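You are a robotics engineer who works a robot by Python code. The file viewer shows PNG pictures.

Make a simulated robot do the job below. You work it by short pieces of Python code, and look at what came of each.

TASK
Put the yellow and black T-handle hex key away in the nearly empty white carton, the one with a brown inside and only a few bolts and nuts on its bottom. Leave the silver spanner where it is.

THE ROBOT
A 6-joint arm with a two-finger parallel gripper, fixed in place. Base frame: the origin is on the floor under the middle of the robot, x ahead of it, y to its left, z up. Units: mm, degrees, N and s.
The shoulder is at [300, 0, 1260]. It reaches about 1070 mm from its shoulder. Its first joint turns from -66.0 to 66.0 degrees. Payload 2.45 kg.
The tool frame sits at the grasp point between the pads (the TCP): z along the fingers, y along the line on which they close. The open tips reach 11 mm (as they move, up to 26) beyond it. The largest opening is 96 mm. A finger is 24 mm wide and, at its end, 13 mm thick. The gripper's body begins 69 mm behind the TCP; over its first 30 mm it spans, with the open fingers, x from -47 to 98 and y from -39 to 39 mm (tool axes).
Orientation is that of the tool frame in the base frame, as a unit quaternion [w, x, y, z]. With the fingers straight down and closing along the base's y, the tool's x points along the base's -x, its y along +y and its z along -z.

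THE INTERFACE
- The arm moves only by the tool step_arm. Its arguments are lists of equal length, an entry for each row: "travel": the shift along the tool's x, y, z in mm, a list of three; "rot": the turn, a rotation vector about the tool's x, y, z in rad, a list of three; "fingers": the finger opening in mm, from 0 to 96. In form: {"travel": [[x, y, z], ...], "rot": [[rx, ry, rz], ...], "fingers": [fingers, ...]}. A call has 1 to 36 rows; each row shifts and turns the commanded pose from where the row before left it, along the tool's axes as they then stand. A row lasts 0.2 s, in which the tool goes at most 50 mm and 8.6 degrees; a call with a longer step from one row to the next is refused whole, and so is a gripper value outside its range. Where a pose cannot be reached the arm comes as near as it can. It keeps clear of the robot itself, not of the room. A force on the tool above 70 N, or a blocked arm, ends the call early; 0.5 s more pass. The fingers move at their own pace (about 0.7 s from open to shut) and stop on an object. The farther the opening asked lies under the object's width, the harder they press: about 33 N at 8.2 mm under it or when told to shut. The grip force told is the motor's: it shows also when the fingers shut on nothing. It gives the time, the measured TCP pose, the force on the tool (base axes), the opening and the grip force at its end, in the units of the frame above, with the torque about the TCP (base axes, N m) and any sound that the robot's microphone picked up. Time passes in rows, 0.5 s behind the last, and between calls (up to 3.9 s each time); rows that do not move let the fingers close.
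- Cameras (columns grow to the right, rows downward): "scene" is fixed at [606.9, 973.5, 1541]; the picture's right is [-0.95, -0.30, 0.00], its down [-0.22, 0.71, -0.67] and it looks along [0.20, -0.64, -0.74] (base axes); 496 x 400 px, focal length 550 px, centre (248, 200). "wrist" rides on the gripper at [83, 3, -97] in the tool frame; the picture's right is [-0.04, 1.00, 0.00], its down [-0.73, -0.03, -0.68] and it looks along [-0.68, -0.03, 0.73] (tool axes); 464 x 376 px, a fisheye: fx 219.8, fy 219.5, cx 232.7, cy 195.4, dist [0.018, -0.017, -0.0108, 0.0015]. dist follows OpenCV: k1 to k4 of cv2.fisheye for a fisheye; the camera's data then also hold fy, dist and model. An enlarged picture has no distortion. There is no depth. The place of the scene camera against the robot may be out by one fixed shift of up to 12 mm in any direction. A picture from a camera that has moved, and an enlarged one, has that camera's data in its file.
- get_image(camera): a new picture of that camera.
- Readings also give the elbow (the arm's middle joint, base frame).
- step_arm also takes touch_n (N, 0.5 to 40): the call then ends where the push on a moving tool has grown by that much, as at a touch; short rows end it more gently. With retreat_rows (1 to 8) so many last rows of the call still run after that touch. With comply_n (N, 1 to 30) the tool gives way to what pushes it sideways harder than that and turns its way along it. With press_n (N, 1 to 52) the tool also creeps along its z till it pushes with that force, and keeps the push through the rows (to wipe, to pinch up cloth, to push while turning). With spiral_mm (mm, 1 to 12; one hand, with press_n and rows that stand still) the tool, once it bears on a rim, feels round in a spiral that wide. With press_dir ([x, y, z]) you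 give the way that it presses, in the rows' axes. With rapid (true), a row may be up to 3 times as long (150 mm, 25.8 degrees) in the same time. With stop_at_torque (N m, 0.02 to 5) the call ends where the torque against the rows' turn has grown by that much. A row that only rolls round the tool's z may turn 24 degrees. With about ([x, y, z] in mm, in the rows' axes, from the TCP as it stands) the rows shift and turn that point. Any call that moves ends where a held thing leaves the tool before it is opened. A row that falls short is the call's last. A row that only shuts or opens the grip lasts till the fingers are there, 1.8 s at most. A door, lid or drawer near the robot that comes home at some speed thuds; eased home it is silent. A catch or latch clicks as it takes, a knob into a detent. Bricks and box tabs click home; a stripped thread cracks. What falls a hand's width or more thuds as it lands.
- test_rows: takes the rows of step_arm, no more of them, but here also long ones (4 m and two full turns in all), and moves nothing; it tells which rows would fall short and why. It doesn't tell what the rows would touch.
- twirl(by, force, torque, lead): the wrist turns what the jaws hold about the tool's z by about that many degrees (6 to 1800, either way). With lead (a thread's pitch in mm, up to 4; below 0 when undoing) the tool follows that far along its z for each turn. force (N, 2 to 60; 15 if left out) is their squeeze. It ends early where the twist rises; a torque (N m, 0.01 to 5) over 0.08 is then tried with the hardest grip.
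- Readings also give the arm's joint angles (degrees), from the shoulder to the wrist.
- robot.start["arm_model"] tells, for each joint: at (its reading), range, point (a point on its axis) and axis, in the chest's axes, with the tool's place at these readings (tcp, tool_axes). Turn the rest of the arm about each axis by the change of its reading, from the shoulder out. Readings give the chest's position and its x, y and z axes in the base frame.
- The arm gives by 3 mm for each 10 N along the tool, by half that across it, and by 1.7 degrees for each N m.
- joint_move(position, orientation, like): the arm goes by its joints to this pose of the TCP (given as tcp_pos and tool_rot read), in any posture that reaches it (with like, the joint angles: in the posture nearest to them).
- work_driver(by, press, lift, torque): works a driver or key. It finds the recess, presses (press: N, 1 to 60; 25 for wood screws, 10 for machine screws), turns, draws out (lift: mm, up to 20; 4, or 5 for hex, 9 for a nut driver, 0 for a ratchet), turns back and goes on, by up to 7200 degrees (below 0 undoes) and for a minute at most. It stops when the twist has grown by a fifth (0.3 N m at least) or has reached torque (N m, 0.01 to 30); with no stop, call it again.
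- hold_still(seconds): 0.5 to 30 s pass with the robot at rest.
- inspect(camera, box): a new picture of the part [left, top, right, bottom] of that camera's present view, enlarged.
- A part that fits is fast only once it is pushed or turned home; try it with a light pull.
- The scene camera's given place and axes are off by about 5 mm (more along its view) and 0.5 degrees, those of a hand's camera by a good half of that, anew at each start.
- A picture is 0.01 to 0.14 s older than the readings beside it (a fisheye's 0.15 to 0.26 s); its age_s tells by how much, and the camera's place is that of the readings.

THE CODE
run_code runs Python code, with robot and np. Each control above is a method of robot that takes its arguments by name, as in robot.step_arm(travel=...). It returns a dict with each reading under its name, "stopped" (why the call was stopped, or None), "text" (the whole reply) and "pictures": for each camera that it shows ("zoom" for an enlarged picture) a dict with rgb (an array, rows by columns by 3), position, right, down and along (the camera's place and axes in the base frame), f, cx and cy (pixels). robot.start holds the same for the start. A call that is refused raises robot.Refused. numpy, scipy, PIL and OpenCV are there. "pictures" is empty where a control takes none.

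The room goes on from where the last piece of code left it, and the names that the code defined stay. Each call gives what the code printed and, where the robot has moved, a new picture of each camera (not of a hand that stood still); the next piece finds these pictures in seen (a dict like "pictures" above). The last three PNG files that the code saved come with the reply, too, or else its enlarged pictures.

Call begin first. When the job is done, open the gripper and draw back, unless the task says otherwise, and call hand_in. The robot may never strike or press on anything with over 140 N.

Request:
begin()

```text
The code runs in /workdir/runs/start0.
time: 0.0
tcp_pos: [882.7, 62.0, 673.6]
tool_rot: [-0.001, 0.0, 1.0, 0.0]
contact_force: [-0.5, 0.6, 0.1]
ft_torque: [-0.02, -0.04, 0.02]
width: 95.8
gripper_force: 0.1
joint angles: [-6.0, 19.8, 0.0, 82.3, 0.0, -102.1, 6.0]
elbow: [489.7, 18.9, 856.6]
chest position: [302.5, -0.3, 1259.8]
chest axes: [[1.0, 0.0, -0.0019], [0.0, 1.0, -0.0002], [0.0019, 0.0002, 1.0]]
at 0 s; pictures: scene, wrist
```

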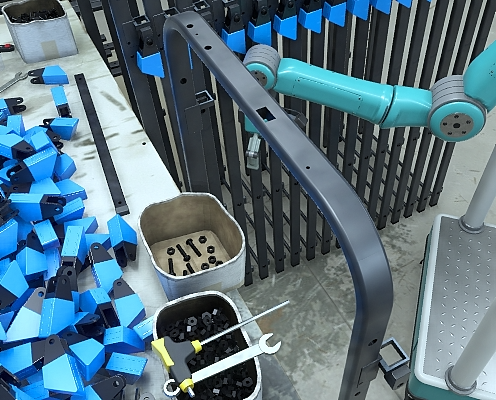

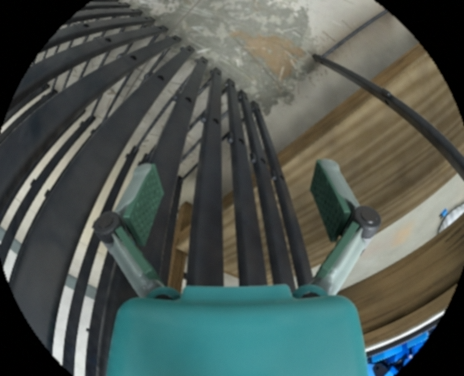

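```python
import pprint
s=robot.start
pprint.pprint({k:v for k,v in s.items() if k!='pictures'})
for k,p in s['pictures'].items():
    print(k,{a:b for a,b in p.items() if a!='rgb'})
from PIL import Image
def save(p,name,scale=1):
    im=Image.fromarray(p['rgb'].astype(np.uint8))
    if scale!=1: im=im.resize((int(im.width*scale),int(im.height*scale)),Image.LANCZOS)
    im.save(name)
save(s['pictures']['scene'],'scene0.png',2.5)
r=robot.inspect(camera='scene',box=[120,270,310,400])
z1=r['pictures']['zoom']; save(z1,'z1.png'); print({a:b for a,b in z1.items() if a!='rgb'}, z1['rgb'].shape)
r=robot.inspect(camera='scene',box=[120,175,280,315])
z2=r['pictures']['zoom']; save(z2,'z2.png'); print({a:b for a,b in z2.items() if a!='rgb'}, z2['rgb'].shape)
```

```text
{'arm_model': {'at': [-6.04, 19.78, 0.0, 82.34, -0.01, -102.06, 6.03],
               'axis': [[0.0019, 0.0002, -1.0],
                        [0.1052, -0.9945, 0.0],
                        [0.0, 0.0, 0.0],
                        [0.1052, -0.9945, 0.0],
                        [0.9719, 0.1028, 0.2118],
                        [0.1051, -0.9945, 0.0001],
                        [0.0029, 0.0002, -1.0]],
               'point': [[-2.6, -0.3, 100.9],
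                         [-2.4, -0.3, 0.9],
                         [42.8, 4.5, -124.7],
                         [186.6, 19.7, -403.8],
                         [318.1, 33.6, -417.1],
                         [579.0, 61.2, -360.3],
                         [579.2, 61.2, -430.3]],
               'range': [[-64.0, 64.0],
                         [-84.0, 124.0],
                         [0.0, 0.0],
                         [2.0, 147.0],
                         [-164.0, 164.0],
                         [-115.0, 115.0],
                         [-172.0, 172.0]],
               'slides': [False, False, False, False, False, False, False],
               'tcp': [579.6, 61.3, -581.9],
               'tool_axes': [[-1.0, 0.0, -0.0029],
                             [0.0, 1.0, 0.0002],
                             [0.0029, 0.0002, -1.0]]},
 'chest axes': [[1.0, 0.0, -0.0019],
                [0.0, 1.0, -0.0002],
                [0.0019, 0.0002, 1.0]],
 'chest position': [302.5, -0.3, 1259.8],
 'contact_force': [-0.5, 0.6, 0.1],
 'elbow': [489.7, 18.9, 856.6],
 'ft_torque': [-0.02, -0.04, 0.02],
 'gripper_force': 0.1,
 'joint angles': [-6.0, 19.8, 0.0, 82.3, 0.0, -102.1, 6.0],
 'stopped': None,
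 'tcp_pos': [882.7, 62.0, 673.6],
 'text': 'time: 0.0\n'
         'tcp_pos: [882.7, 62.0, 673.6]\n'
         'tool_rot: [-0.001, 0.0, 1.0, 0.0]\n'
         'contact_force: [-0.5, 0.6, 0.1]\n'
         'ft_torque: [-0.02, -0.04, 0.02]\n'
         'width: 95.8\n'
         'gripper_force: 0.1\n'
         'joint angles: [-6.0, 19.8, 0.0, 82.3, 0.0, -102.1, 6.0]\n'
         'elbow: [489.7, 18.9, 856.6]\n'
         'chest position: [302.5, -0.3, 1259.8]\n'
         'chest axes: [[1.0, 0.0, -0.0019], [0.0, 1.0, -0.0002], [0.0019, '
         '0.0002, 1.0]]',
 'time': 0.0,
 'tool_rot': [-0.001, 0.0, 1.0, 0.0],
 'width': 95.8}
scene {'position': array([ 606.9,  973.5, 1541. ]), 'right': array([-0.9531, -0.3025,  0.    ]), 'down': array([-0.2244,  0.7069, -0.6707]), 'along': array([ 0.2029, -0.6393, -0.7417]), 'f': 549.5, 'cx': 248.0, 'cy': 200.0, 'age_s': 0.08}
wrist {'position': array([799.5,  63.8, 772.6]), 'right': array([ 0.0397,  0.9992, -0.0011]), 'down': array([ 0.7334, -0.0284,  0.6792]), 'along': array([ 0.6787, -0.0279, -0.734 ]), 'f': 219.8, 'cx': 232.7, 'cy': 195.4, 'fy': 219.5, 'dist': array([ 0.018 , -0.017 , -0.0108,  0.0015]), 'model': 'fisheye', 'age_s': 0.236}
{'position': array([ 606.9,  973.5, 1541. ]), 'right': array([-0.9531, -0.3025,  0.    ]), 'down': array([-0.2244,  0.7069, -0.6707]), 'along': array([ 0.2029, -0.6393, -0.7417]), 'f': 1434.5, 'cx': 334.1, 'cy': -122.1, 'age_s': 0.08} (400, 496, 3)
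{'position': array([ 606.9,  973.5, 1541. ]), 'right': array([-0.9531, -0.3025,  0.    ]), 'down': array([-0.2244,  0.7069, -0.6707]), 'along': array([ 0.2029, -0.6393, -0.7417]), 'f': 1570.0, 'cx': 385.1, 'cy': 71.4, 'age_s': 0.08} (400, 496, 3)
at 0 s; pictures: scene0.png, z1.png, z2.png
```

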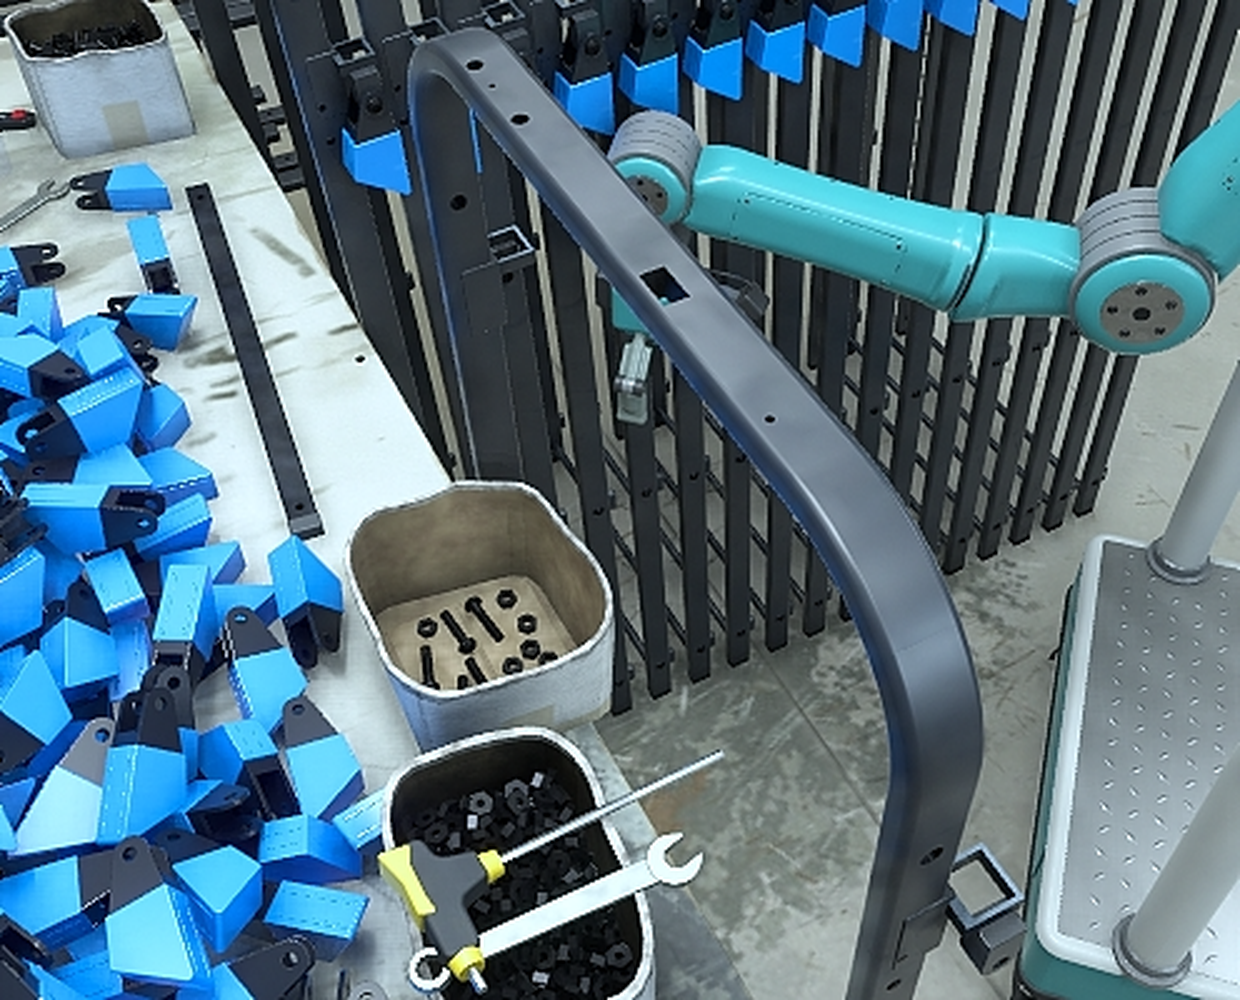

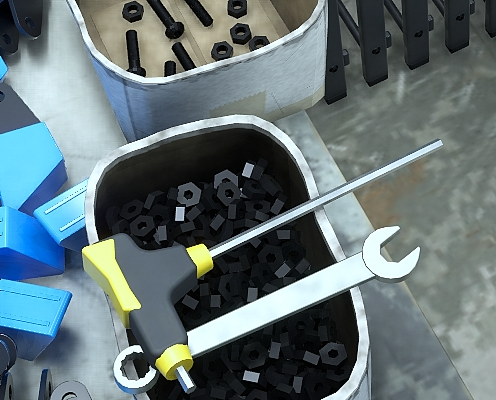

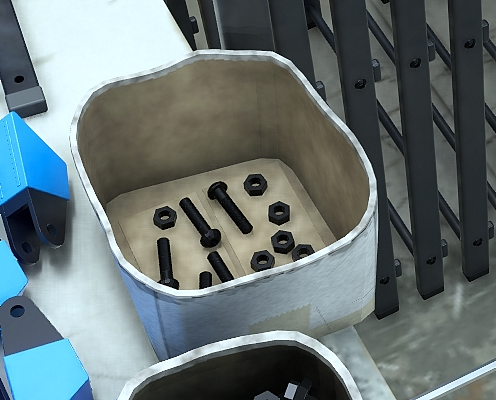

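```python
import cv2
from scipy.spatial.transform import Rotation as Rot
def ray(p,u,v):
    if p.get('model')=='fisheye':
        K=np.array([[p['f'],0,p['cx']],[0,p['fy'],p['cy']],[0,0,1]])
        x=(u-p['cx'])/p['f']; y=(v-p['cy'])/p['fy']
        td=np.hypot(x,y); th=td; k=p['dist']
        for i in range(20):
            f=th*(1+k[0]*th**2+k[1]*th**4+k[2]*th**6+k[3]*th**8)-td
            df=1+3*k[0]*th**2+5*k[1]*th**4+7*k[2]*th**6+9*k[3]*th**8
            th-=f/df
        d=np.array([np.sin(th)*x/max(td,1e-9),np.sin(th)*y/max(td,1e-9),np.cos(th)])
    else:
        d=np.array([(u-p['cx'])/p['f'],(v-p['cy'])/p['f'],1.])
    w=d[0]*np.array(p['right'])+d[1]*np.array(p['down'])+d[2]*np.array(p['along'])
    return np.array(p['position'],float),w/np.linalg.norm(w)
def proj(p,X):
    X=np.array(X,float)-np.array(p['position'])
    c=np.array([X@p['right'],X@p['down'],X@p['along']])
    if p.get('model')=='fisheye':
        r=np.hypot(c[0],c[1]); th=np.arctan2(r,c[2]); k=p['dist']
        td=th*(1+k[0]*th**2+k[1]*th**4+k[2]*th**6+k[3]*th**8)
        return np.array([p['cx']+p['f']*td*c[0]/max(r,1e-9),p['cy']+p['fy']*td*c[1]/max(r,1e-9)])
    return np.array([p['cx']+p['f']*c[0]/c[2],p['cy']+p['f']*c[1]/c[2]])
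def atz(p,u,v,z):
    o,d=ray(p,u,v); return o+d*(z-o[2])/d[2]
def tri(*obs):
    A=np.zeros((3,3)); b=np.zeros(3); rs=[]
    for p,u,v in obs:
        o,d=ray(p,u,v); M=np.eye(3)-np.outer(d,d); A+=M; b+=M@o; rs.append((o,M))
    X=np.linalg.solve(A,b)
    return X.round(1),[round(float(np.linalg.norm(M@(X-o))),1) for o,M in rs]
S0=s['pictures']['scene']; W0=s['pictures']['wrist']
np.set_printoptions(suppress=True,precision=1)
print('arch foot',atz(W0,314,57,0))
for uv in [(340,70),(385,96),(430,135),(460,165)]:
    print(uv,*ray(W0,*uv))
for name,uv in dict(archtopfar=(190,20),hole=(266,113),archnear=(365,240),nearleg=(355,395),farleg=(205,185),key=(180,355),cart=(192,230),tableedge1=(80,30),tableedge2=(180,190),te3=(290,390)).items():
    print(name,[atz(S0,*uv,z).round() for z in (1200,1100,1000,900,800,700,600)])
print('bars foot',[atz(S0,*uv,0).round() for uv in [(248,284),(312,258),(435,205)]])
print('bars foot',[atz(W0,*uv,0).round() for uv in [(255,103),(204,58),(150,20)]])
save(W0,'w0.png',2.5)
```

```text
arch foot [880.7 337.3   0. ]
(340, 70) [799.5  63.8 772.6] [ 0.1  0.4 -0.9]
(385, 96) [799.5  63.8 772.6] [ 0.2  0.6 -0.8]
(430, 135) [799.5  63.8 772.6] [ 0.3  0.8 -0.6]
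(460, 165) [799.5  63.8 772.6] [ 0.3  0.9 -0.4]
archtopfar [array([ 853.,  425., 1200.]), array([ 925.,  265., 1100.]), array([ 998.,  104., 1000.]), array([1070.,  -57.,  900.]), array([1142., -217.,  800.]), array([1214., -378.,  700.]), array([1287., -539.,  600.])]
hole [array([ 718.,  565., 1200.]), array([ 751.,  445., 1100.]), array([ 783.,  326., 1000.]), array([816., 206., 900.]), array([849.,  86., 800.]), array([881., -34., 700.]), array([ 914., -154.,  600.])]
archnear [array([ 600.,  692., 1200.]), array([ 598.,  610., 1100.]), array([ 596.,  527., 1000.]), array([594., 445., 900.]), array([592., 362., 800.]), array([589., 280., 700.]), array([587., 197., 600.])]
nearleg [array([ 585.,  818., 1200.]), array([ 579.,  772., 1100.]), array([ 572.,  726., 1000.]), array([566., 681., 900.]), array([560., 635., 800.]), array([553., 589., 700.]), array([547., 544., 600.])]
farleg [array([ 741.,  674., 1200.]), array([ 780.,  586., 1100.]), array([ 819.,  499., 1000.]), array([858., 411., 900.]), array([897., 323., 800.]), array([937., 235., 700.]), array([976., 148., 600.])]
key [array([ 701.,  826., 1200.]), array([ 729.,  783., 1100.]), array([ 757.,  740., 1000.]), array([784., 696., 900.]), array([812., 653., 800.]), array([840., 610., 700.]), array([867., 567., 600.])]
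cart [array([ 733.,  724., 1200.]), array([ 770.,  651., 1100.]), array([ 807.,  577., 1000.]), array([844., 504., 900.]), array([881., 431., 800.]), array([918., 358., 700.]), array([955., 285., 600.])]
tableedge1 [array([ 967.,  485., 1200.]), array([1072.,  342., 1100.]), array([1178.,  198., 1000.]), array([1283.,   55.,  900.]), array([1389.,  -88.,  800.]), array([1494., -232.,  700.]), array([1600., -375.,  600.])]
tableedge2 [array([ 759.,  686., 1200.]), array([ 803.,  602., 1100.]), array([ 848.,  518., 1000.]), array([892., 433., 900.]), array([937., 349., 800.]), array([981., 265., 700.]), array([1026.,  181.,  600.])]
te3 [array([ 625.,  827., 1200.]), array([ 631.,  784., 1100.]), array([ 636.,  741., 1000.]), array([641., 698., 900.]), array([647., 655., 800.]), array([652., 612., 700.]), array([658., 570., 600.])]
bars foot [array([915.,   4.,   0.]), array([ 736., -164.,    0.]), array([ 352., -543.,    0.])]
bars foot [array([1063.,  133.,    0.]), array([889., -36.,   0.]), array([ 721., -205.,    0.])]
at 0 s; pictures: w0.png
```

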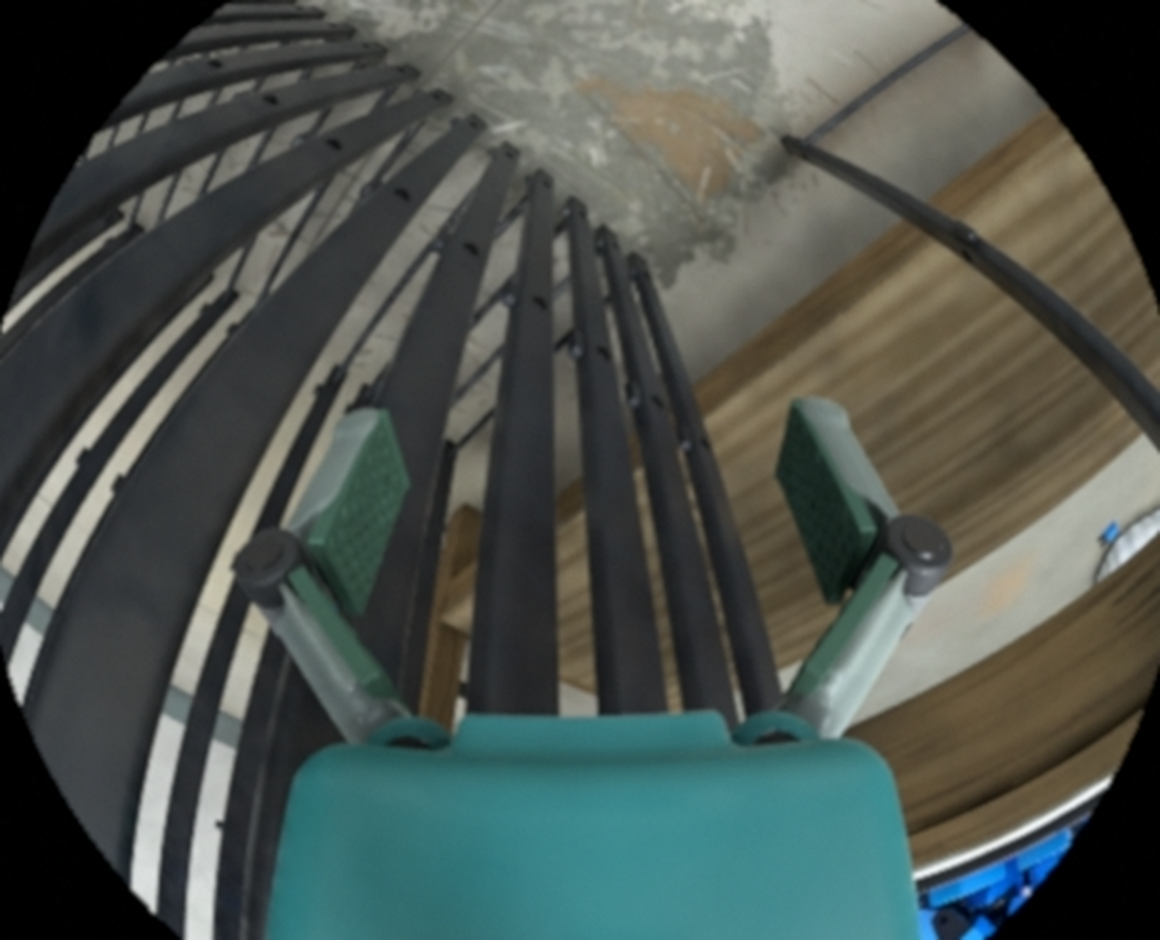

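```python
AM=s['arm_model']; CP=np.array(s['chest position']); CA=np.array(s['chest axes']).T  # columns = axes
IDX=[0,1,3,4,5,6]
def fk(q):
    # returns joint points (base), tcp, R
    Rm=np.eye(3); t=np.zeros(3); pts=[]; axs=[]
    for i in range(7):
        a=np.array(AM['axis'][i]); p=np.array(AM['point'][i])
        pts.append(CP+CA@(Rm@p+t)); axs.append(CA@Rm@a)
        if i==2: continue
        Ri=Rot.from_rotvec(a/np.linalg.norm(a)*np.radians(q[i]-AM['at'][i])).as_matrix()
        t=t+Rm@(p-Ri@p); Rm=Rm@Ri
    tcp=CP+CA@(Rm@np.array(AM['tcp'])+t)
    R=CA@Rm@np.array(AM['tool_axes']).T
    return np.array(pts),tcp,R,np.array(axs)
from scipy.optimize import least_squares
LO=np.array([AM['range'][i][0] for i in IDX]); HI=np.array([AM['range'][i][1] for i in IDX])
def ik(P,R,q0):
    def full(x):
        q=np.zeros(7); q[IDX]=x; return q
    def f(x):
        _,t,Rr,_=fk(full(x))
        return np.r_[t-P,200*Rot.from_matrix(Rr@R.T).as_rotvec()]
    x0=np.clip(np.array(q0,float)[IDX],LO+.01,HI-.01)
    o=least_squares(f,x0,bounds=(LO,HI))
    return full(o.x),float(np.linalg.norm(o.fun))
def q2R(q): return Rot.from_quat([q[1],q[2],q[3],q[0]]).as_matrix()
def R2q(R):
    q=Rot.from_matrix(R).as_quat(); return [q[3],q[0],q[1],q[2]]
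R0=np.diag([-1.,1,-1])
def ori(az,pitch,roll=0):
    # tool z pitched from straight down toward azimuth az; roll about tool z
    return Rot.from_euler('z',az,degrees=True).as_matrix()@Rot.from_euler('y',-pitch,degrees=True).as_matrix()@R0@Rot.from_euler('z',roll,degrees=True).as_matrix()
def pol(r,az,z): return np.array([300+r*np.cos(np.radians(az)),r*np.sin(np.radians(az)),z])
ST=dict(s)
def upd(r):
    global ST
    ST=r; return r
def cur(): return np.array(ST['tcp_pos'],float),q2R(ST['tool_rot'])
def rows(way,fing,step=25,astep=5,start=None):
    P,R=start if start else cur()
    T=[];Q=[];F=[]
    for P1,R1 in way:
        P1=np.array(P1,float)
        rv=Rot.from_matrix(R.T@R1).as_rotvec()
        n=int(max(1,np.ceil(np.linalg.norm(P1-P)/step),np.ceil(np.degrees(np.linalg.norm(rv))/astep)))
        Rk=R.copy()
        for k in range(n):
            T.append((Rk.T@(P1-P)/n).tolist()); Q.append((rv/n).tolist()); F.append(float(fing))
            Rk=Rk@Rot.from_rotvec(rv/n).as_matrix()
        P,R=P1,R1
    return dict(travel=T,rot=Q,fingers=F)
def brief(r):
    print({k:r.get(k) for k in ('time','tcp_pos','tool_rot','contact_force','ft_torque','width','gripper_force','joint angles','stopped')})
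def go(way,fing,step=25,astep=5,**kw):
    rw=rows(way,fing,step,astep); n=len(rw['travel'])
    for i in range(0,n,36):
        r=upd(robot.step_arm(**{k:v[i:i+36] for k,v in rw.items()},**kw))
        if r['stopped']: print('STOPPED',r['text']); break
    brief(r); return r
q0=s['joint angles']
print(fk(q0)[:3])
for (r_,az,z,pi,ro) in [(480,15,700,0,0),(450,20,750,15,0),(450,30,850,30,0),(450,45,900,35,0),(450,45,1000,45,0),(480,45,1000,70,0),(500,45,1100,70,0),(500,45,1200,70,0),(520,45,1250,80,0)]:
    q,e=ik(pol(r_,az,z),ori(az,pi,ro),q0); pts=fk(q)[0]
    print((r_,az,z,pi),q,round(e,1),'elbow',pts[3],'wrist',pts[5])
for uv in [(150,75),(235,52),(262,42),(312,32),(385,15)]:
    print(uv,[atz(S0,*uv,z).round() for z in (1100,1000,900,800)])
```

```text
(array([[ 300.1,   -0.6, 1360.7],
       [ 300.1,   -0.6, 1260.7],
       [ 345.1,    4.1, 1135. ],
       [ 488.5,   19.2,  855.7],
       [ 620. ,   33. ,  842.1],
       [ 881. ,   60.4,  898.3],
       [ 881. ,   60.4,  828.3]]), array([881. ,  60.5, 676.7]), array([[-1.,  0., -0.],
       [ 0.,  1.,  0.],
       [ 0.,  0., -1.]]))
(480, 15, 700, 0) [ -15.1    7.     0.   103.1   -0.  -110.2    0.1] 0.0 elbow [392.2  24.2 823.9] wrist [763.7 124.2 921.6]
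(450, 20, 750, 15) [ -20.1   -2.     0.   120.1   -0.  -103.1    0.1] 0.0 elbow [323.7   8.  814.3] wrist [669.  134.3 964.1]
(450, 30, 850, 30) [ -30.1   -3.4    0.   134.4   -0.  -101.     0.1] 0.0 elbow [312.7   6.7 813.8] wrist [ 593.8  169.6 1041.9]
(450, 45, 900, 35) [ -45.1   -1.5    0.   139.7   -0.1 -103.2    0. ] 0.0 elbow [320.9  20.3 814.6] wrist [ 528.4  228.3 1081.6]
(450, 45, 1000, 45) [ -45.1    6.4    0.   147.    -0.1 -109.5    0. ] 8.5 elbow [363.7  63.2 822.8] wrist [ 514.6  214.6 1157.3]
(480, 45, 1000, 70) [-45.1  -8.7   0.  145.8  -0.1 -67.1   0.1] 0.0 elbow [281.3 -19.4 814.4] wrist [ 492.2  192.1 1075.8]
(500, 45, 1100, 70) [-45.1   9.3   0.  147.   -0.1 -86.7   0. ] 16.7 elbow [379.3  78.8 827.9] wrist [ 518.   218.  1172.8]
(500, 45, 1200, 70) [ -45.1   30.5    0.   147.    -0.1 -110.9   -0. ] 25.6 elbow [484.4 184.3 897.7] wrist [ 525.7  225.8 1290.3]
(520, 45, 1250, 80) [ -45.1   31.5    0.   147.    -0.1 -100.    -0. ] 16.8 elbow [489.  188.9 902.5] wrist [ 525.3  225.3 1296.2]
(150, 75) [array([ 924.,  415., 1100.]), array([ 996.,  288., 1000.]), array([1068.,  162.,  900.]), array([1140.,   35.,  800.])]
(235, 52) [array([ 832.,  327., 1100.]), array([ 883.,  180., 1000.]), array([934.,  34., 900.]), array([ 984., -113.,  800.])]
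(262, 42) [array([ 802.,  290., 1100.]), array([ 847.,  135., 1000.]), array([891., -20., 900.]), array([ 935., -174.,  800.])]
(312, 32) [array([ 739.,  242., 1100.]), array([ 769.,   76., 1000.]), array([799., -90., 900.]), array([ 829., -256.,  800.])]
(385, 15) [array([ 642.,  159., 1100.]), array([ 650.,  -26., 1000.]), array([ 658., -210.,  900.]), array([ 666., -395.,  800.])]
at 0 s; pictures: none, as the robot has not moved
```

```python
way=[(pol(490,15,700),ori(15,0)),(pol(450,25,770),ori(25,18)),(pol(450,40,880),ori(40,32))]
rw=rows(way,96); print(len(rw['travel'])); print(robot.test_rows(**rw)['text'])
r=go(way,96)
save(r['pictures']['wrist'],'w.png',2) if r['pictures'] else print('nopic')
```

```text
18
every row is in reach
{'time': 4.8, 'tcp_pos': [640.7, 288.9, 880.4], 'tool_rot': [0.261, -0.33, 0.902, 0.094], 'contact_force': [-0.5, 0.5, -0.6], 'ft_torque': [-0.01, -0.01, 0.01], 'width': 95.8, 'gripper_force': 0.0, 'joint angles': [-40.6, -2.1, 0.0, 138.2, -0.4, -103.9, 0.2], 'stopped': None}
nopic
at 5 s; pictures: scene, wrist
```

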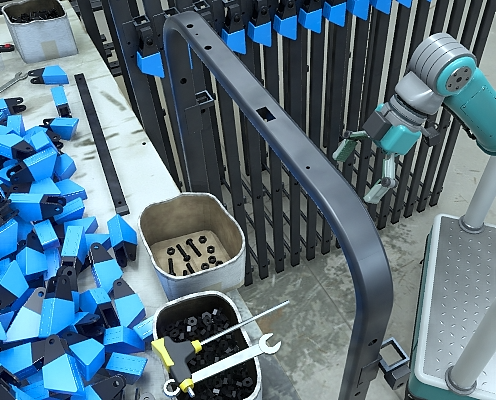

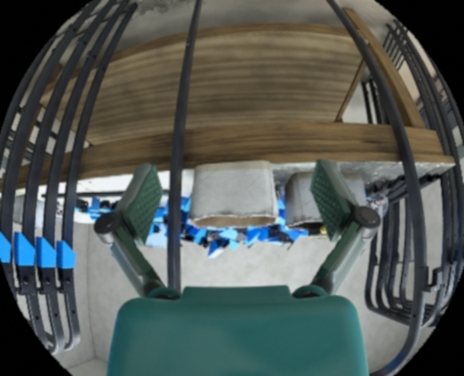

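```python
S1=seen['scene']; W1=seen['wrist']
print({a:b for a,b in W1.items() if a!='rgb'})
save(W1,'w1.png',2.5)
Z1=robot.inspect(camera='wrist',box=[160,120,420,280])['pictures']['zoom']; save(Z1,'z1.png',2)
Zs=robot.inspect(camera='scene',box=[310,20,496,220])['pictures']['zoom']; save(Zs,'z2.png',2)
print(proj(S1,ST['tcp_pos']))
```

```text
{'position': array([546.4, 212.5, 920.8]), 'right': array([-0.6,  0.8,  0. ]), 'down': array([0.2, 0.1, 1. ]), 'along': array([ 0.8,  0.6, -0.3]), 'f': 219.8, 'cx': 232.7, 'cy': 195.4, 'fy': 219.5, 'dist': array([ 0., -0., -0.,  0.]), 'model': 'fisheye', 'age_s': 0.212}
[350.8 171.5]
at 5 s; pictures: w1.png, z1.png, z2.png
```

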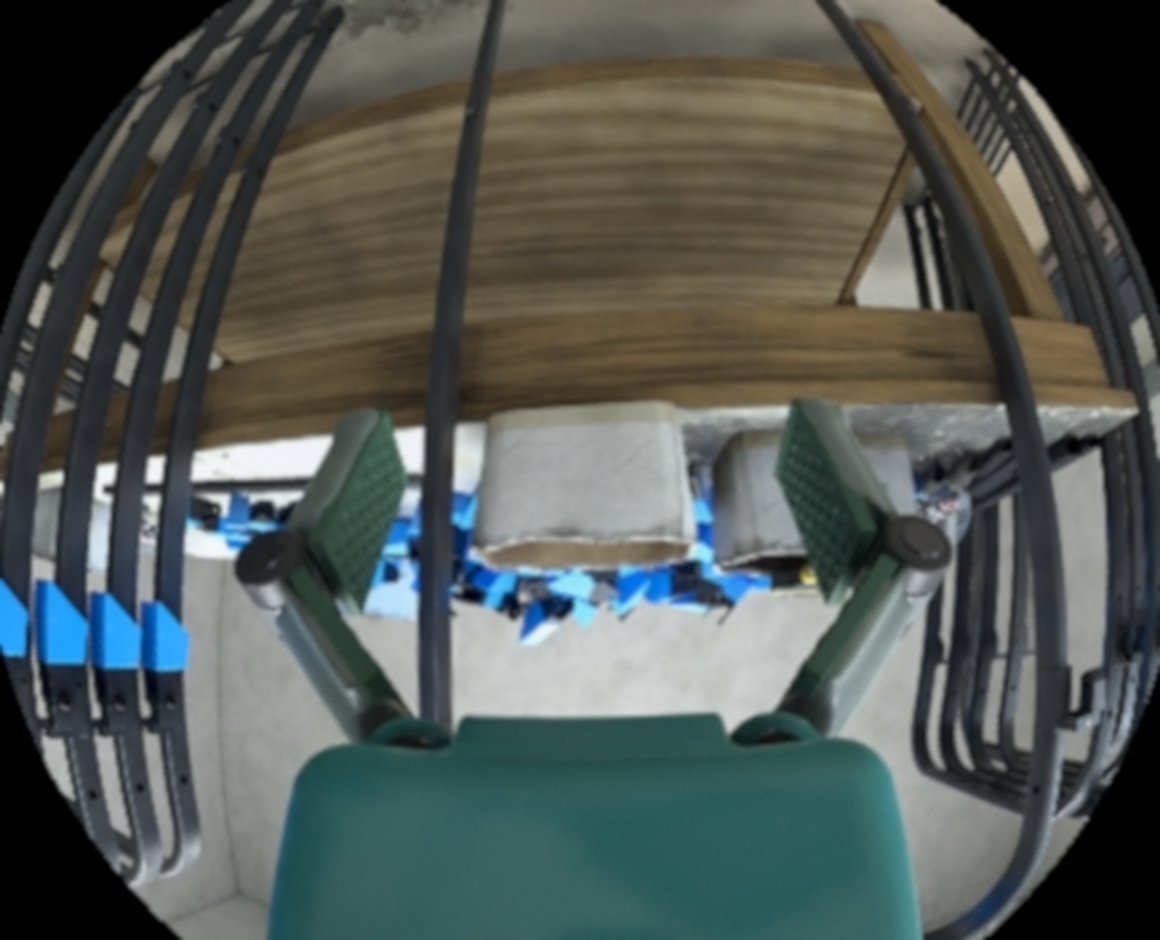

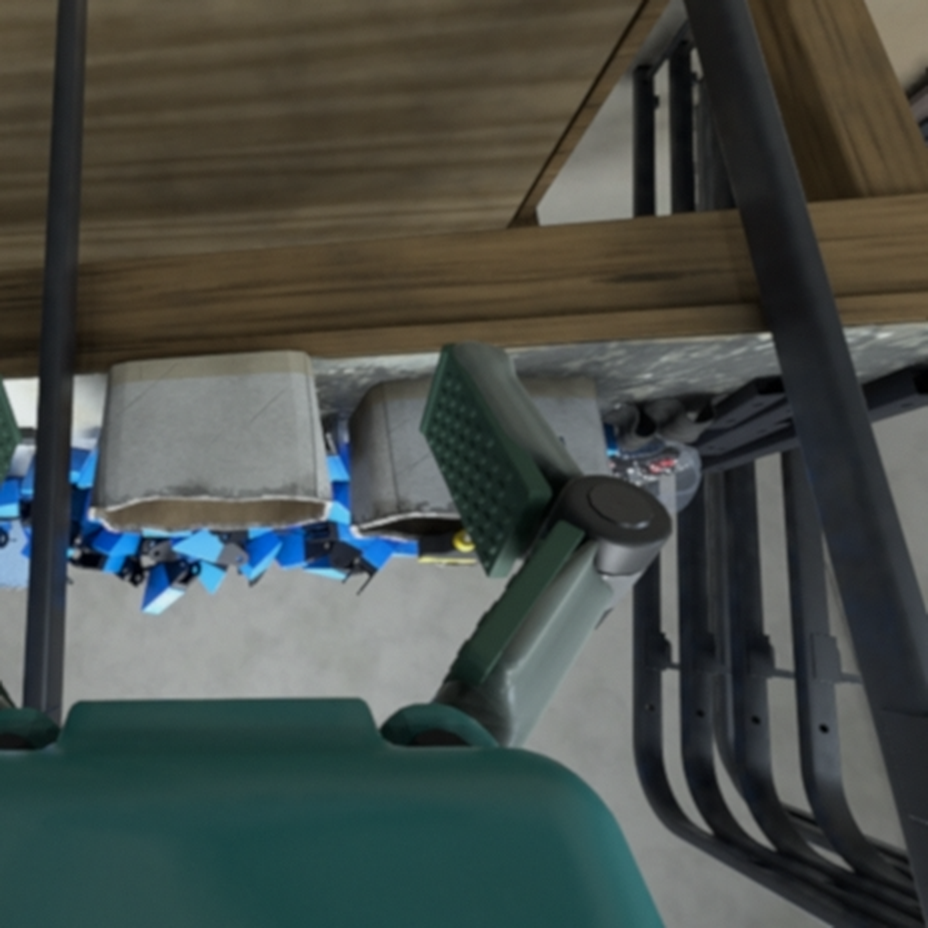

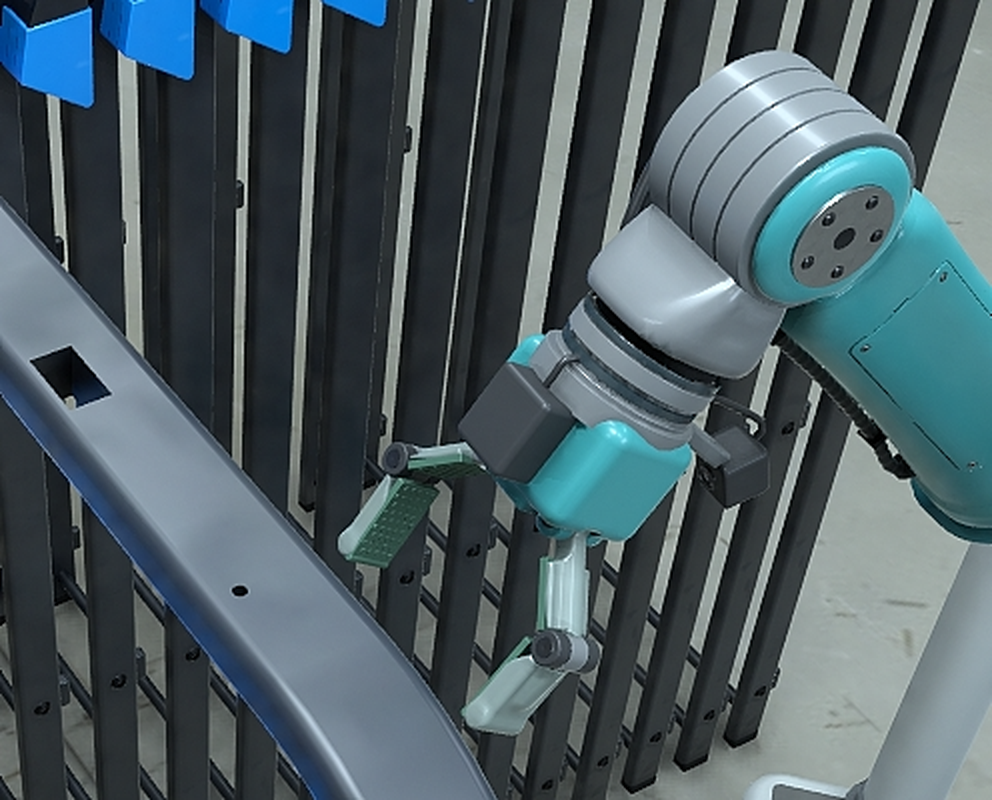

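```python
np.set_printoptions(suppress=True,precision=3)
way=[(pol(490,47,990),ori(47,80))]
rw=rows(way,96); print(len(rw['travel'])); print(robot.test_rows(**rw)['text'])
r=go(way,96)
W2=robot.get_image(camera='wrist')['pictures']['wrist']; S2=robot.get_image(camera='scene')['pictures']['scene']; ST2=dict(ST)
save(W2,'w2.png',2.5); save(S2,'s2.png',2.5)
print({a:b for a,b in W2.items() if a!='rgb'})
```

```text
10
every row is in reach
{'time': 7.5, 'tcp_pos': [638.5, 357.1, 991.5], 'tool_rot': [0.589, -0.305, 0.703, 0.255], 'contact_force': [0.0, -0.2, 0.1], 'ft_torque': [-0.02, 0.0, -0.01], 'width': 95.8, 'gripper_force': 0.1, 'joint angles': [-46.7, -13.3, 0.0, 141.8, 0.1, -48.6, -0.1], 'stopped': None}
{'position': array([560.9, 279.3, 927.3]), 'right': array([-0.723,  0.69 ,  0.04 ]), 'down': array([-0.348, -0.413,  0.842]), 'along': array([0.597, 0.595, 0.538]), 'f': 219.8, 'cx': 232.7, 'cy': 195.4, 'fy': 219.5, 'dist': array([ 0.018, -0.017, -0.011,  0.002]), 'model': 'fisheye', 'age_s': 0.242}
at 7 s; pictures: scene, wrist, w2.png, s2.png
```

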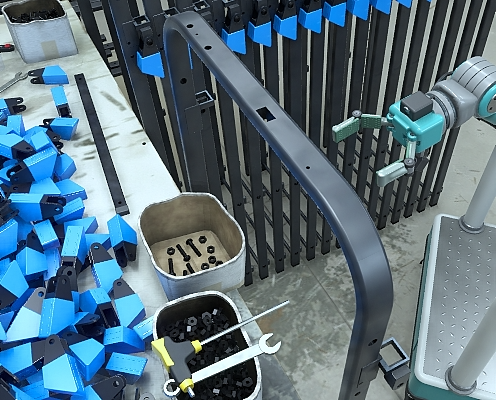

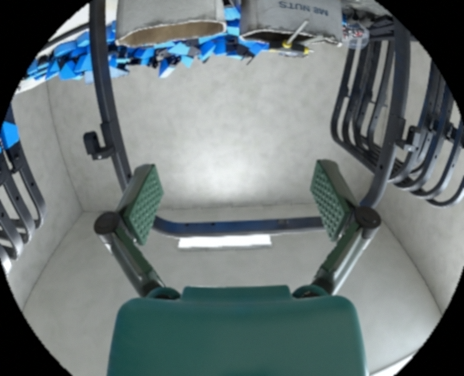

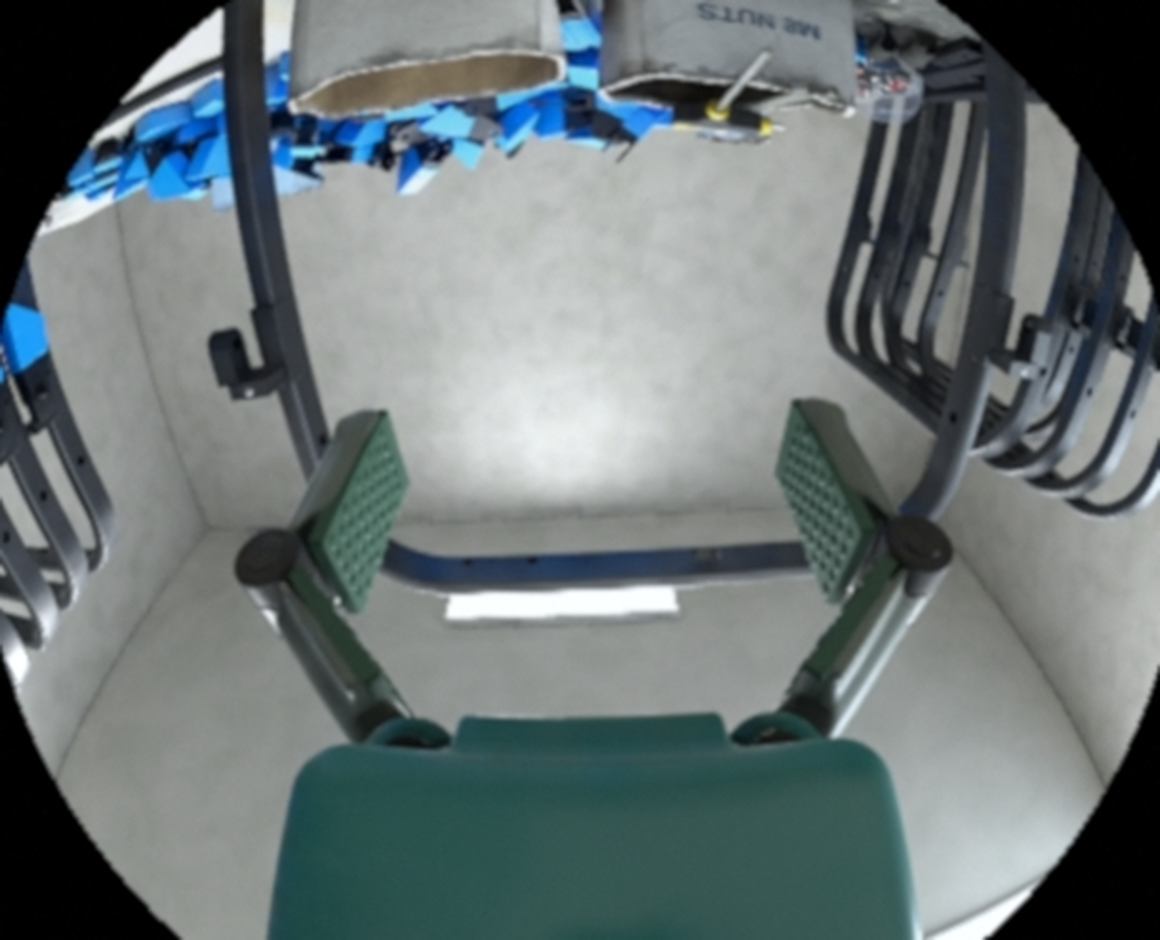

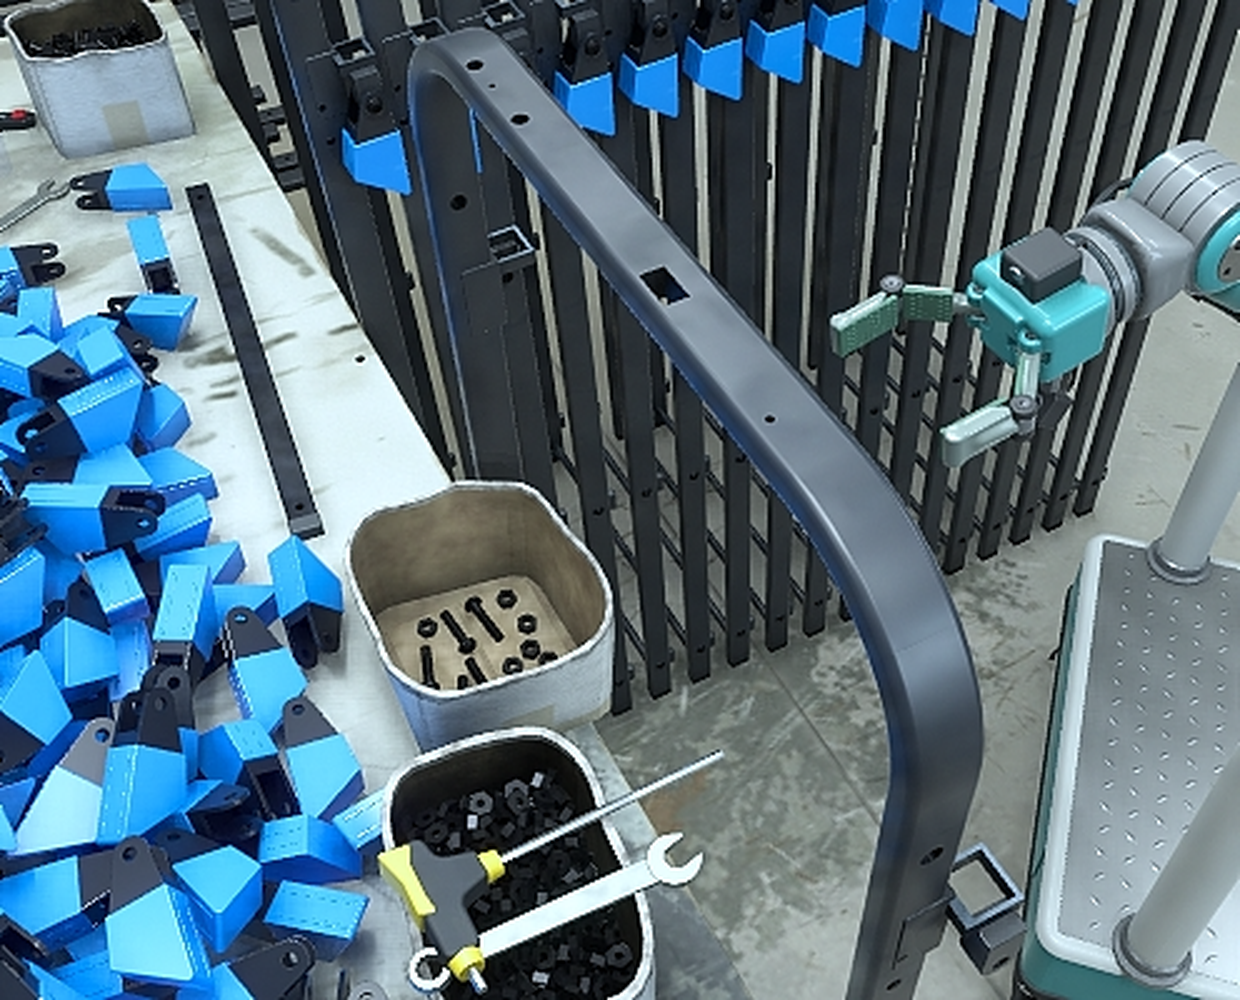

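```python
Za=robot.inspect(camera='wrist',box=[150,170,330,280])['pictures']['zoom']; save(Za,'za.png',2)
Zb=robot.inspect(camera='wrist',box=[230,0,350,80])['pictures']['zoom']; save(Zb,'zb.png',2)
Zc=robot.inspect(camera='scene',box=[320,80,450,200])['pictures']['zoom']; save(Zc,'zc.png',2)
print(Za['rgb'].shape,Zb['rgb'].shape,Zc['rgb'].shape)
print('sq hole',tri((S2,665/2.5,285/2.5),(W2,708/2.5,555/2.5)))
print('hole1',tri((S2,520/2.5,119/2.5),(W2,533/2.5,559/2.5)))
print('hole2',tri((S2,475/2.5,65/2.5),(W2,467/2.5,562/2.5)))
print('leg far hole',tri((S2,459/2.5,202/2.5),(W2,323/2.5,440/2.5)))
print('leg near hole',tri((S2,932/2.5,853/2.5),(W2,953/2.5,417/2.5)))
print('key tip',tri((S2,722/2.5,754/2.5),(W2,767/2.5,52/2.5)))
print('key collar',tri((S2,500/2.5,862/2.5),(W2,718/2.5,110/2.5)))
print('key short tip',tri((S2,481/2.5,990/2.5),(W2,785/2.5,128/2.5)))
```

```text
(464, 464, 3) (464, 464, 3) (400, 496, 3)
sq hole (array([ 718.3,  566.8, 1196.7]), [2.7, 2.7])
hole1 (array([ 814.2,  474.6, 1195.7]), [3.9, 3.9])
hole2 (array([ 850.2,  438.6, 1196.3]), [3.7, 3.7])
leg far hole (array([ 893.4,  374.7, 1071.7]), [1.8, 1.8])
leg near hole (array([ 578.6,  710.3, 1083.9]), [7.3, 7.3])
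key tip (array([683.6, 550.4, 855.9]), [5.4, 5.4])
key collar (array([777. , 659.9, 872.8]), [5.4, 5.4])
key short tip (array([757.3, 731.8, 879.7]), [2.7, 2.7])
at 7 s; pictures: za.png, zb.png, zc.png
```

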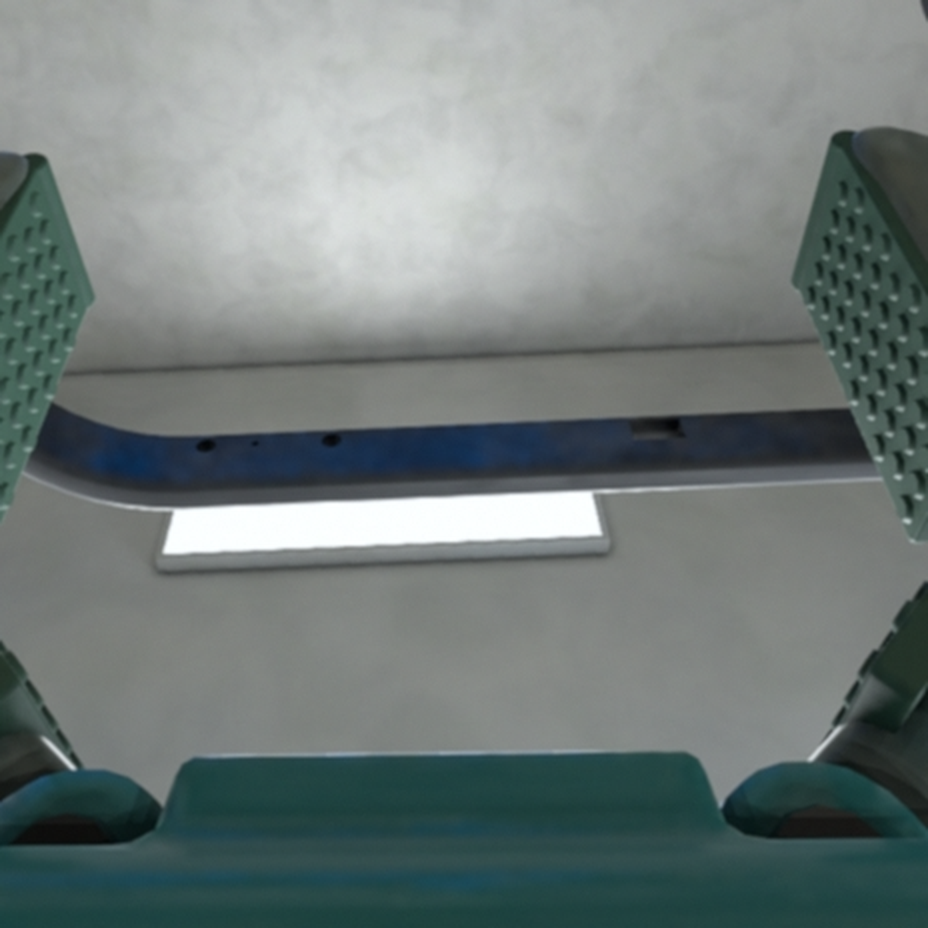

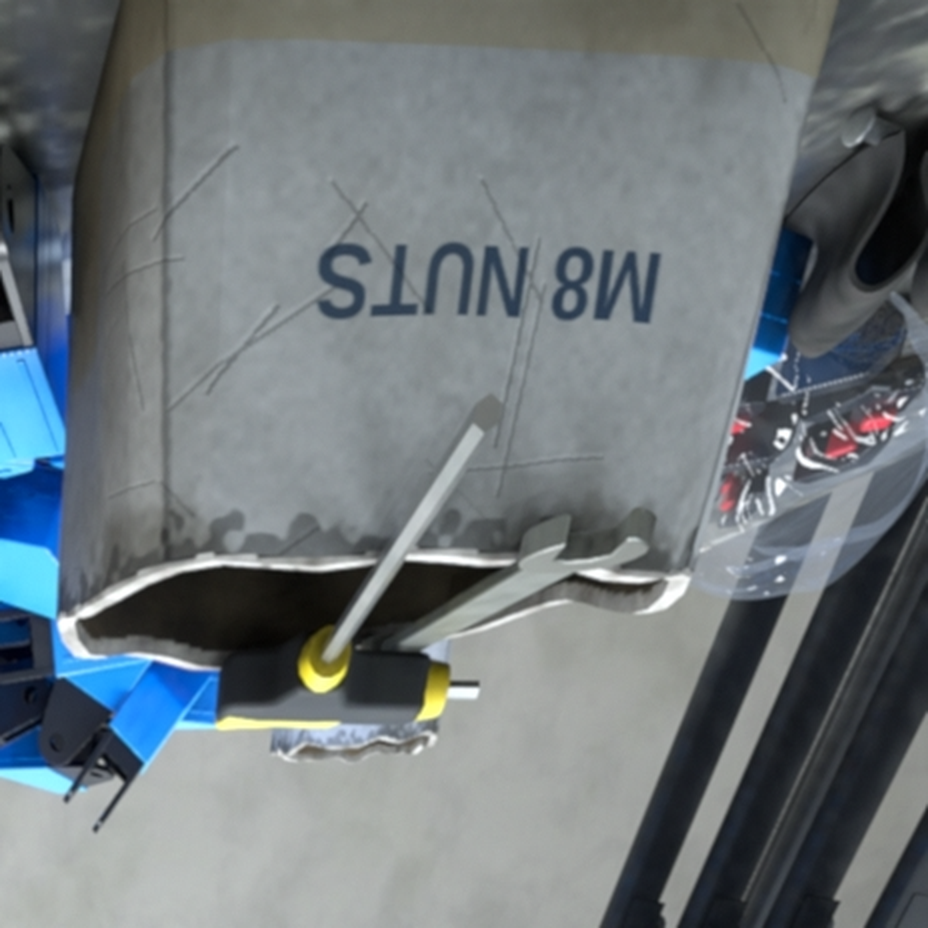

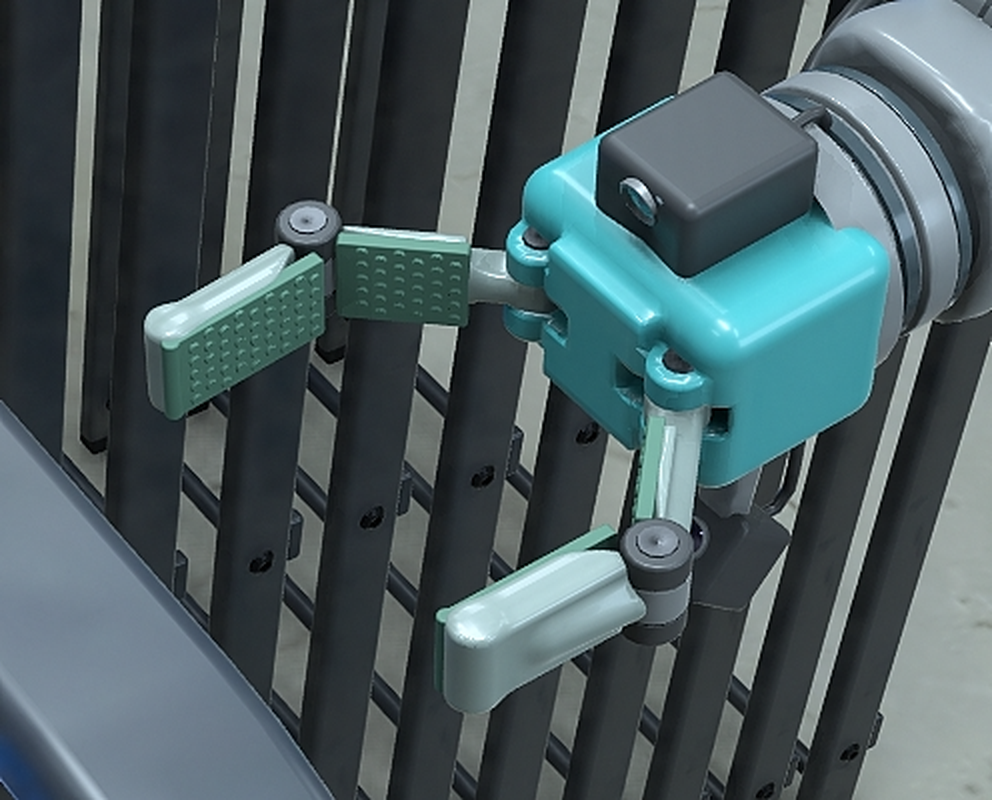

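```python
def uv(P):
    P=np.array(P,float); return np.array([(P[0]-300+P[1])/2**.5,(-(P[0]-300)+P[1])/2**.5,P[2]])
def xy(u,v,z): return np.array([300+(u-v)/2**.5,(u+v)/2**.5,z])
np.set_printoptions(suppress=True,precision=1)
def chk(P,R,q0):
    q,e=ik(P,R,q0); pts=fk(q)[0]
    print('uvz',uv(P),'q',q,'err',round(e,1),'elbow',uv(pts[3]),'wrist',uv(pts[5]))
    return q
for ro in (172,-172,180):
  for sg in ((1,-1) if ro==180 else (np.sign(ro),)):
    qq=[-50,30,0,80,0,-60,170*sg]
    print('roll',ro,sg)
    chk([780,663,873],ori(49.6,45,ro),qq)
    chk(xy(770,-20,800),ori(49.6,5,ro),qq)
# carton rims
print('target rim')
for p in [(75,120),(95,90),(200,55),(280,58),(350,140),(373,195),(350,240),(190,295),(140,280),(105,220)]:
    print(p,uv(atz(z2,*p,865)))
print('floor')
for p in [(108,200),(130,185),(280,160),(335,240)]:
    print(p,uv(atz(z2,*p,755)))
print('far-left corner',uv(tri((S2,372/2.5,515/2.5),(W2,330/2.5,115/2.5))[0]))
```

```text
roll 172 1
uvz [808.2 129.4 873. ] q [-54.1  33.9   0.   79.   -0.7 -67.9 172. ] err 15.2 elbow [278.6  44.  914.1] wrist [ 653.6  103.7 1029.8]
uvz [770. -20. 800.] q [-43.4  47.4   0.   53.    0.5 -95.5 165.9] err 0.0 elbow [355.1 -10.4 989.6] wrist [ 750.7  -21.5 1020.8]
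roll -172 -1
uvz [808.2 129.4 873. ] q [ -55.2   34.     0.    78.8   -4.3  -68.  -166.4] err 0.0 elbow [278.1  49.6 914.5] wrist [ 652.   116.9 1029.7]
uvz [770. -20. 800.] q [ -44.1   47.4    0.    53.    -0.6  -95.4 -172. ] err 20.3 elbow [355.2  -6.  989.7] wrist [ 750.9  -12.2 1020.6]
roll 180 1
uvz [808.2 129.4 873. ] q [-52.4  33.7   0.   78.9   4.6 -67.1 172. ] err 36.9 elbow [278.5  35.7 913.1] wrist [ 655.7   84.6 1026.6]
uvz [770. -20. 800.] q [-43.2  47.4   0.   53.    0.9 -95.4 172. ] err 6.2 elbow [355.1 -11.8 989.8] wrist [ 750.7  -24.3 1020.7]
roll 180 -1
uvz [808.2 129.4 873. ] q [ -55.7   34.     0.    78.7   -5.8  -67.9 -172. ] err 6.6 elbow [277.7  52.1 914.6] wrist [ 651.2  122.7 1029. ]
uvz [770. -20. 800.] q [ -45.1   47.6    0.    52.6   -2.2  -95.2 -172. ] err 46.9 elbow [355.9  -0.2 990.5] wrist [ 751.8    0.1 1019.8]
target rim
(75, 120) [ 796.6 -119.1  865. ]
(95, 90) [ 778.7 -135.3  865. ]
(200, 55) [ 714.5 -132.8  865. ]
(280, 58) [ 673.9 -109.1  865. ]
(350, 140) [665.3 -34.6 865. ]
(373, 195) [671.5   5.8 865. ]
(350, 240) [696.   26.8 865. ]
(190, 295) [784.5  20.1 865. ]
(140, 280) [804.   -0.4 865. ]
(105, 220) [806.4 -45.2 865. ]
floor
(108, 200) [ 783.1 -143.1  755. ]
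(130, 185) [ 766.5 -147.9  755. ]
(280, 160) [ 673.6 -122.7  755. ]
(335, 240) [670.1 -49.7 755. ]
far-left corner [ 772.1 -147.1  856.8]
at 7 s; pictures: none, as the robot has not moved
```

```python
way=[(pol(500,47,990),ori(47,70,-85)),(pol(520,47,990),ori(47,60,-168)),(pol(590,48,980),ori(48,55,-168))]
rw=rows(way,96,astep=7); print(len(rw['travel'])); print(robot.test_rows(**rw)['text'])
r=go(way,96,astep=7)
W3=robot.get_image(camera='wrist')['pictures']['wrist']; S3=robot.get_image(camera='scene')['pictures']['scene']; ST3=dict(ST)
save(W3,'w3.png',2.5); save(S3,'s3.png',2.5)
print({a:b for a,b in W3.items() if a!='rgb'})
```

```text
28
every row is in reach
{'time': 13.5, 'tcp_pos': [694.4, 439.1, 979.8], 'tool_rot': [-0.23, 0.844, 0.274, 0.4], 'contact_force': [-0.5, 0.7, 0.2], 'ft_torque': [0.0, -0.04, -0.01], 'width': 95.8, 'gripper_force': 0.0, 'joint angles': [-48.4, 10.8, 0.0, 129.7, -0.4, -85.3, -167.9], 'stopped': None}
{'position': array([ 685.3,  401. , 1102.6]), 'right': array([ 0.6, -0.8, -0.2]), 'down': array([-0.8, -0.6, -0.2]), 'along': array([ 0. ,  0.3, -1. ]), 'f': 219.8, 'cx': 232.7, 'cy': 195.4, 'fy': 219.5, 'dist': array([ 0., -0., -0.,  0.]), 'model': 'fisheye', 'age_s': 0.21}
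at 13 s; pictures: scene, wrist, w3.png, s3.png
```

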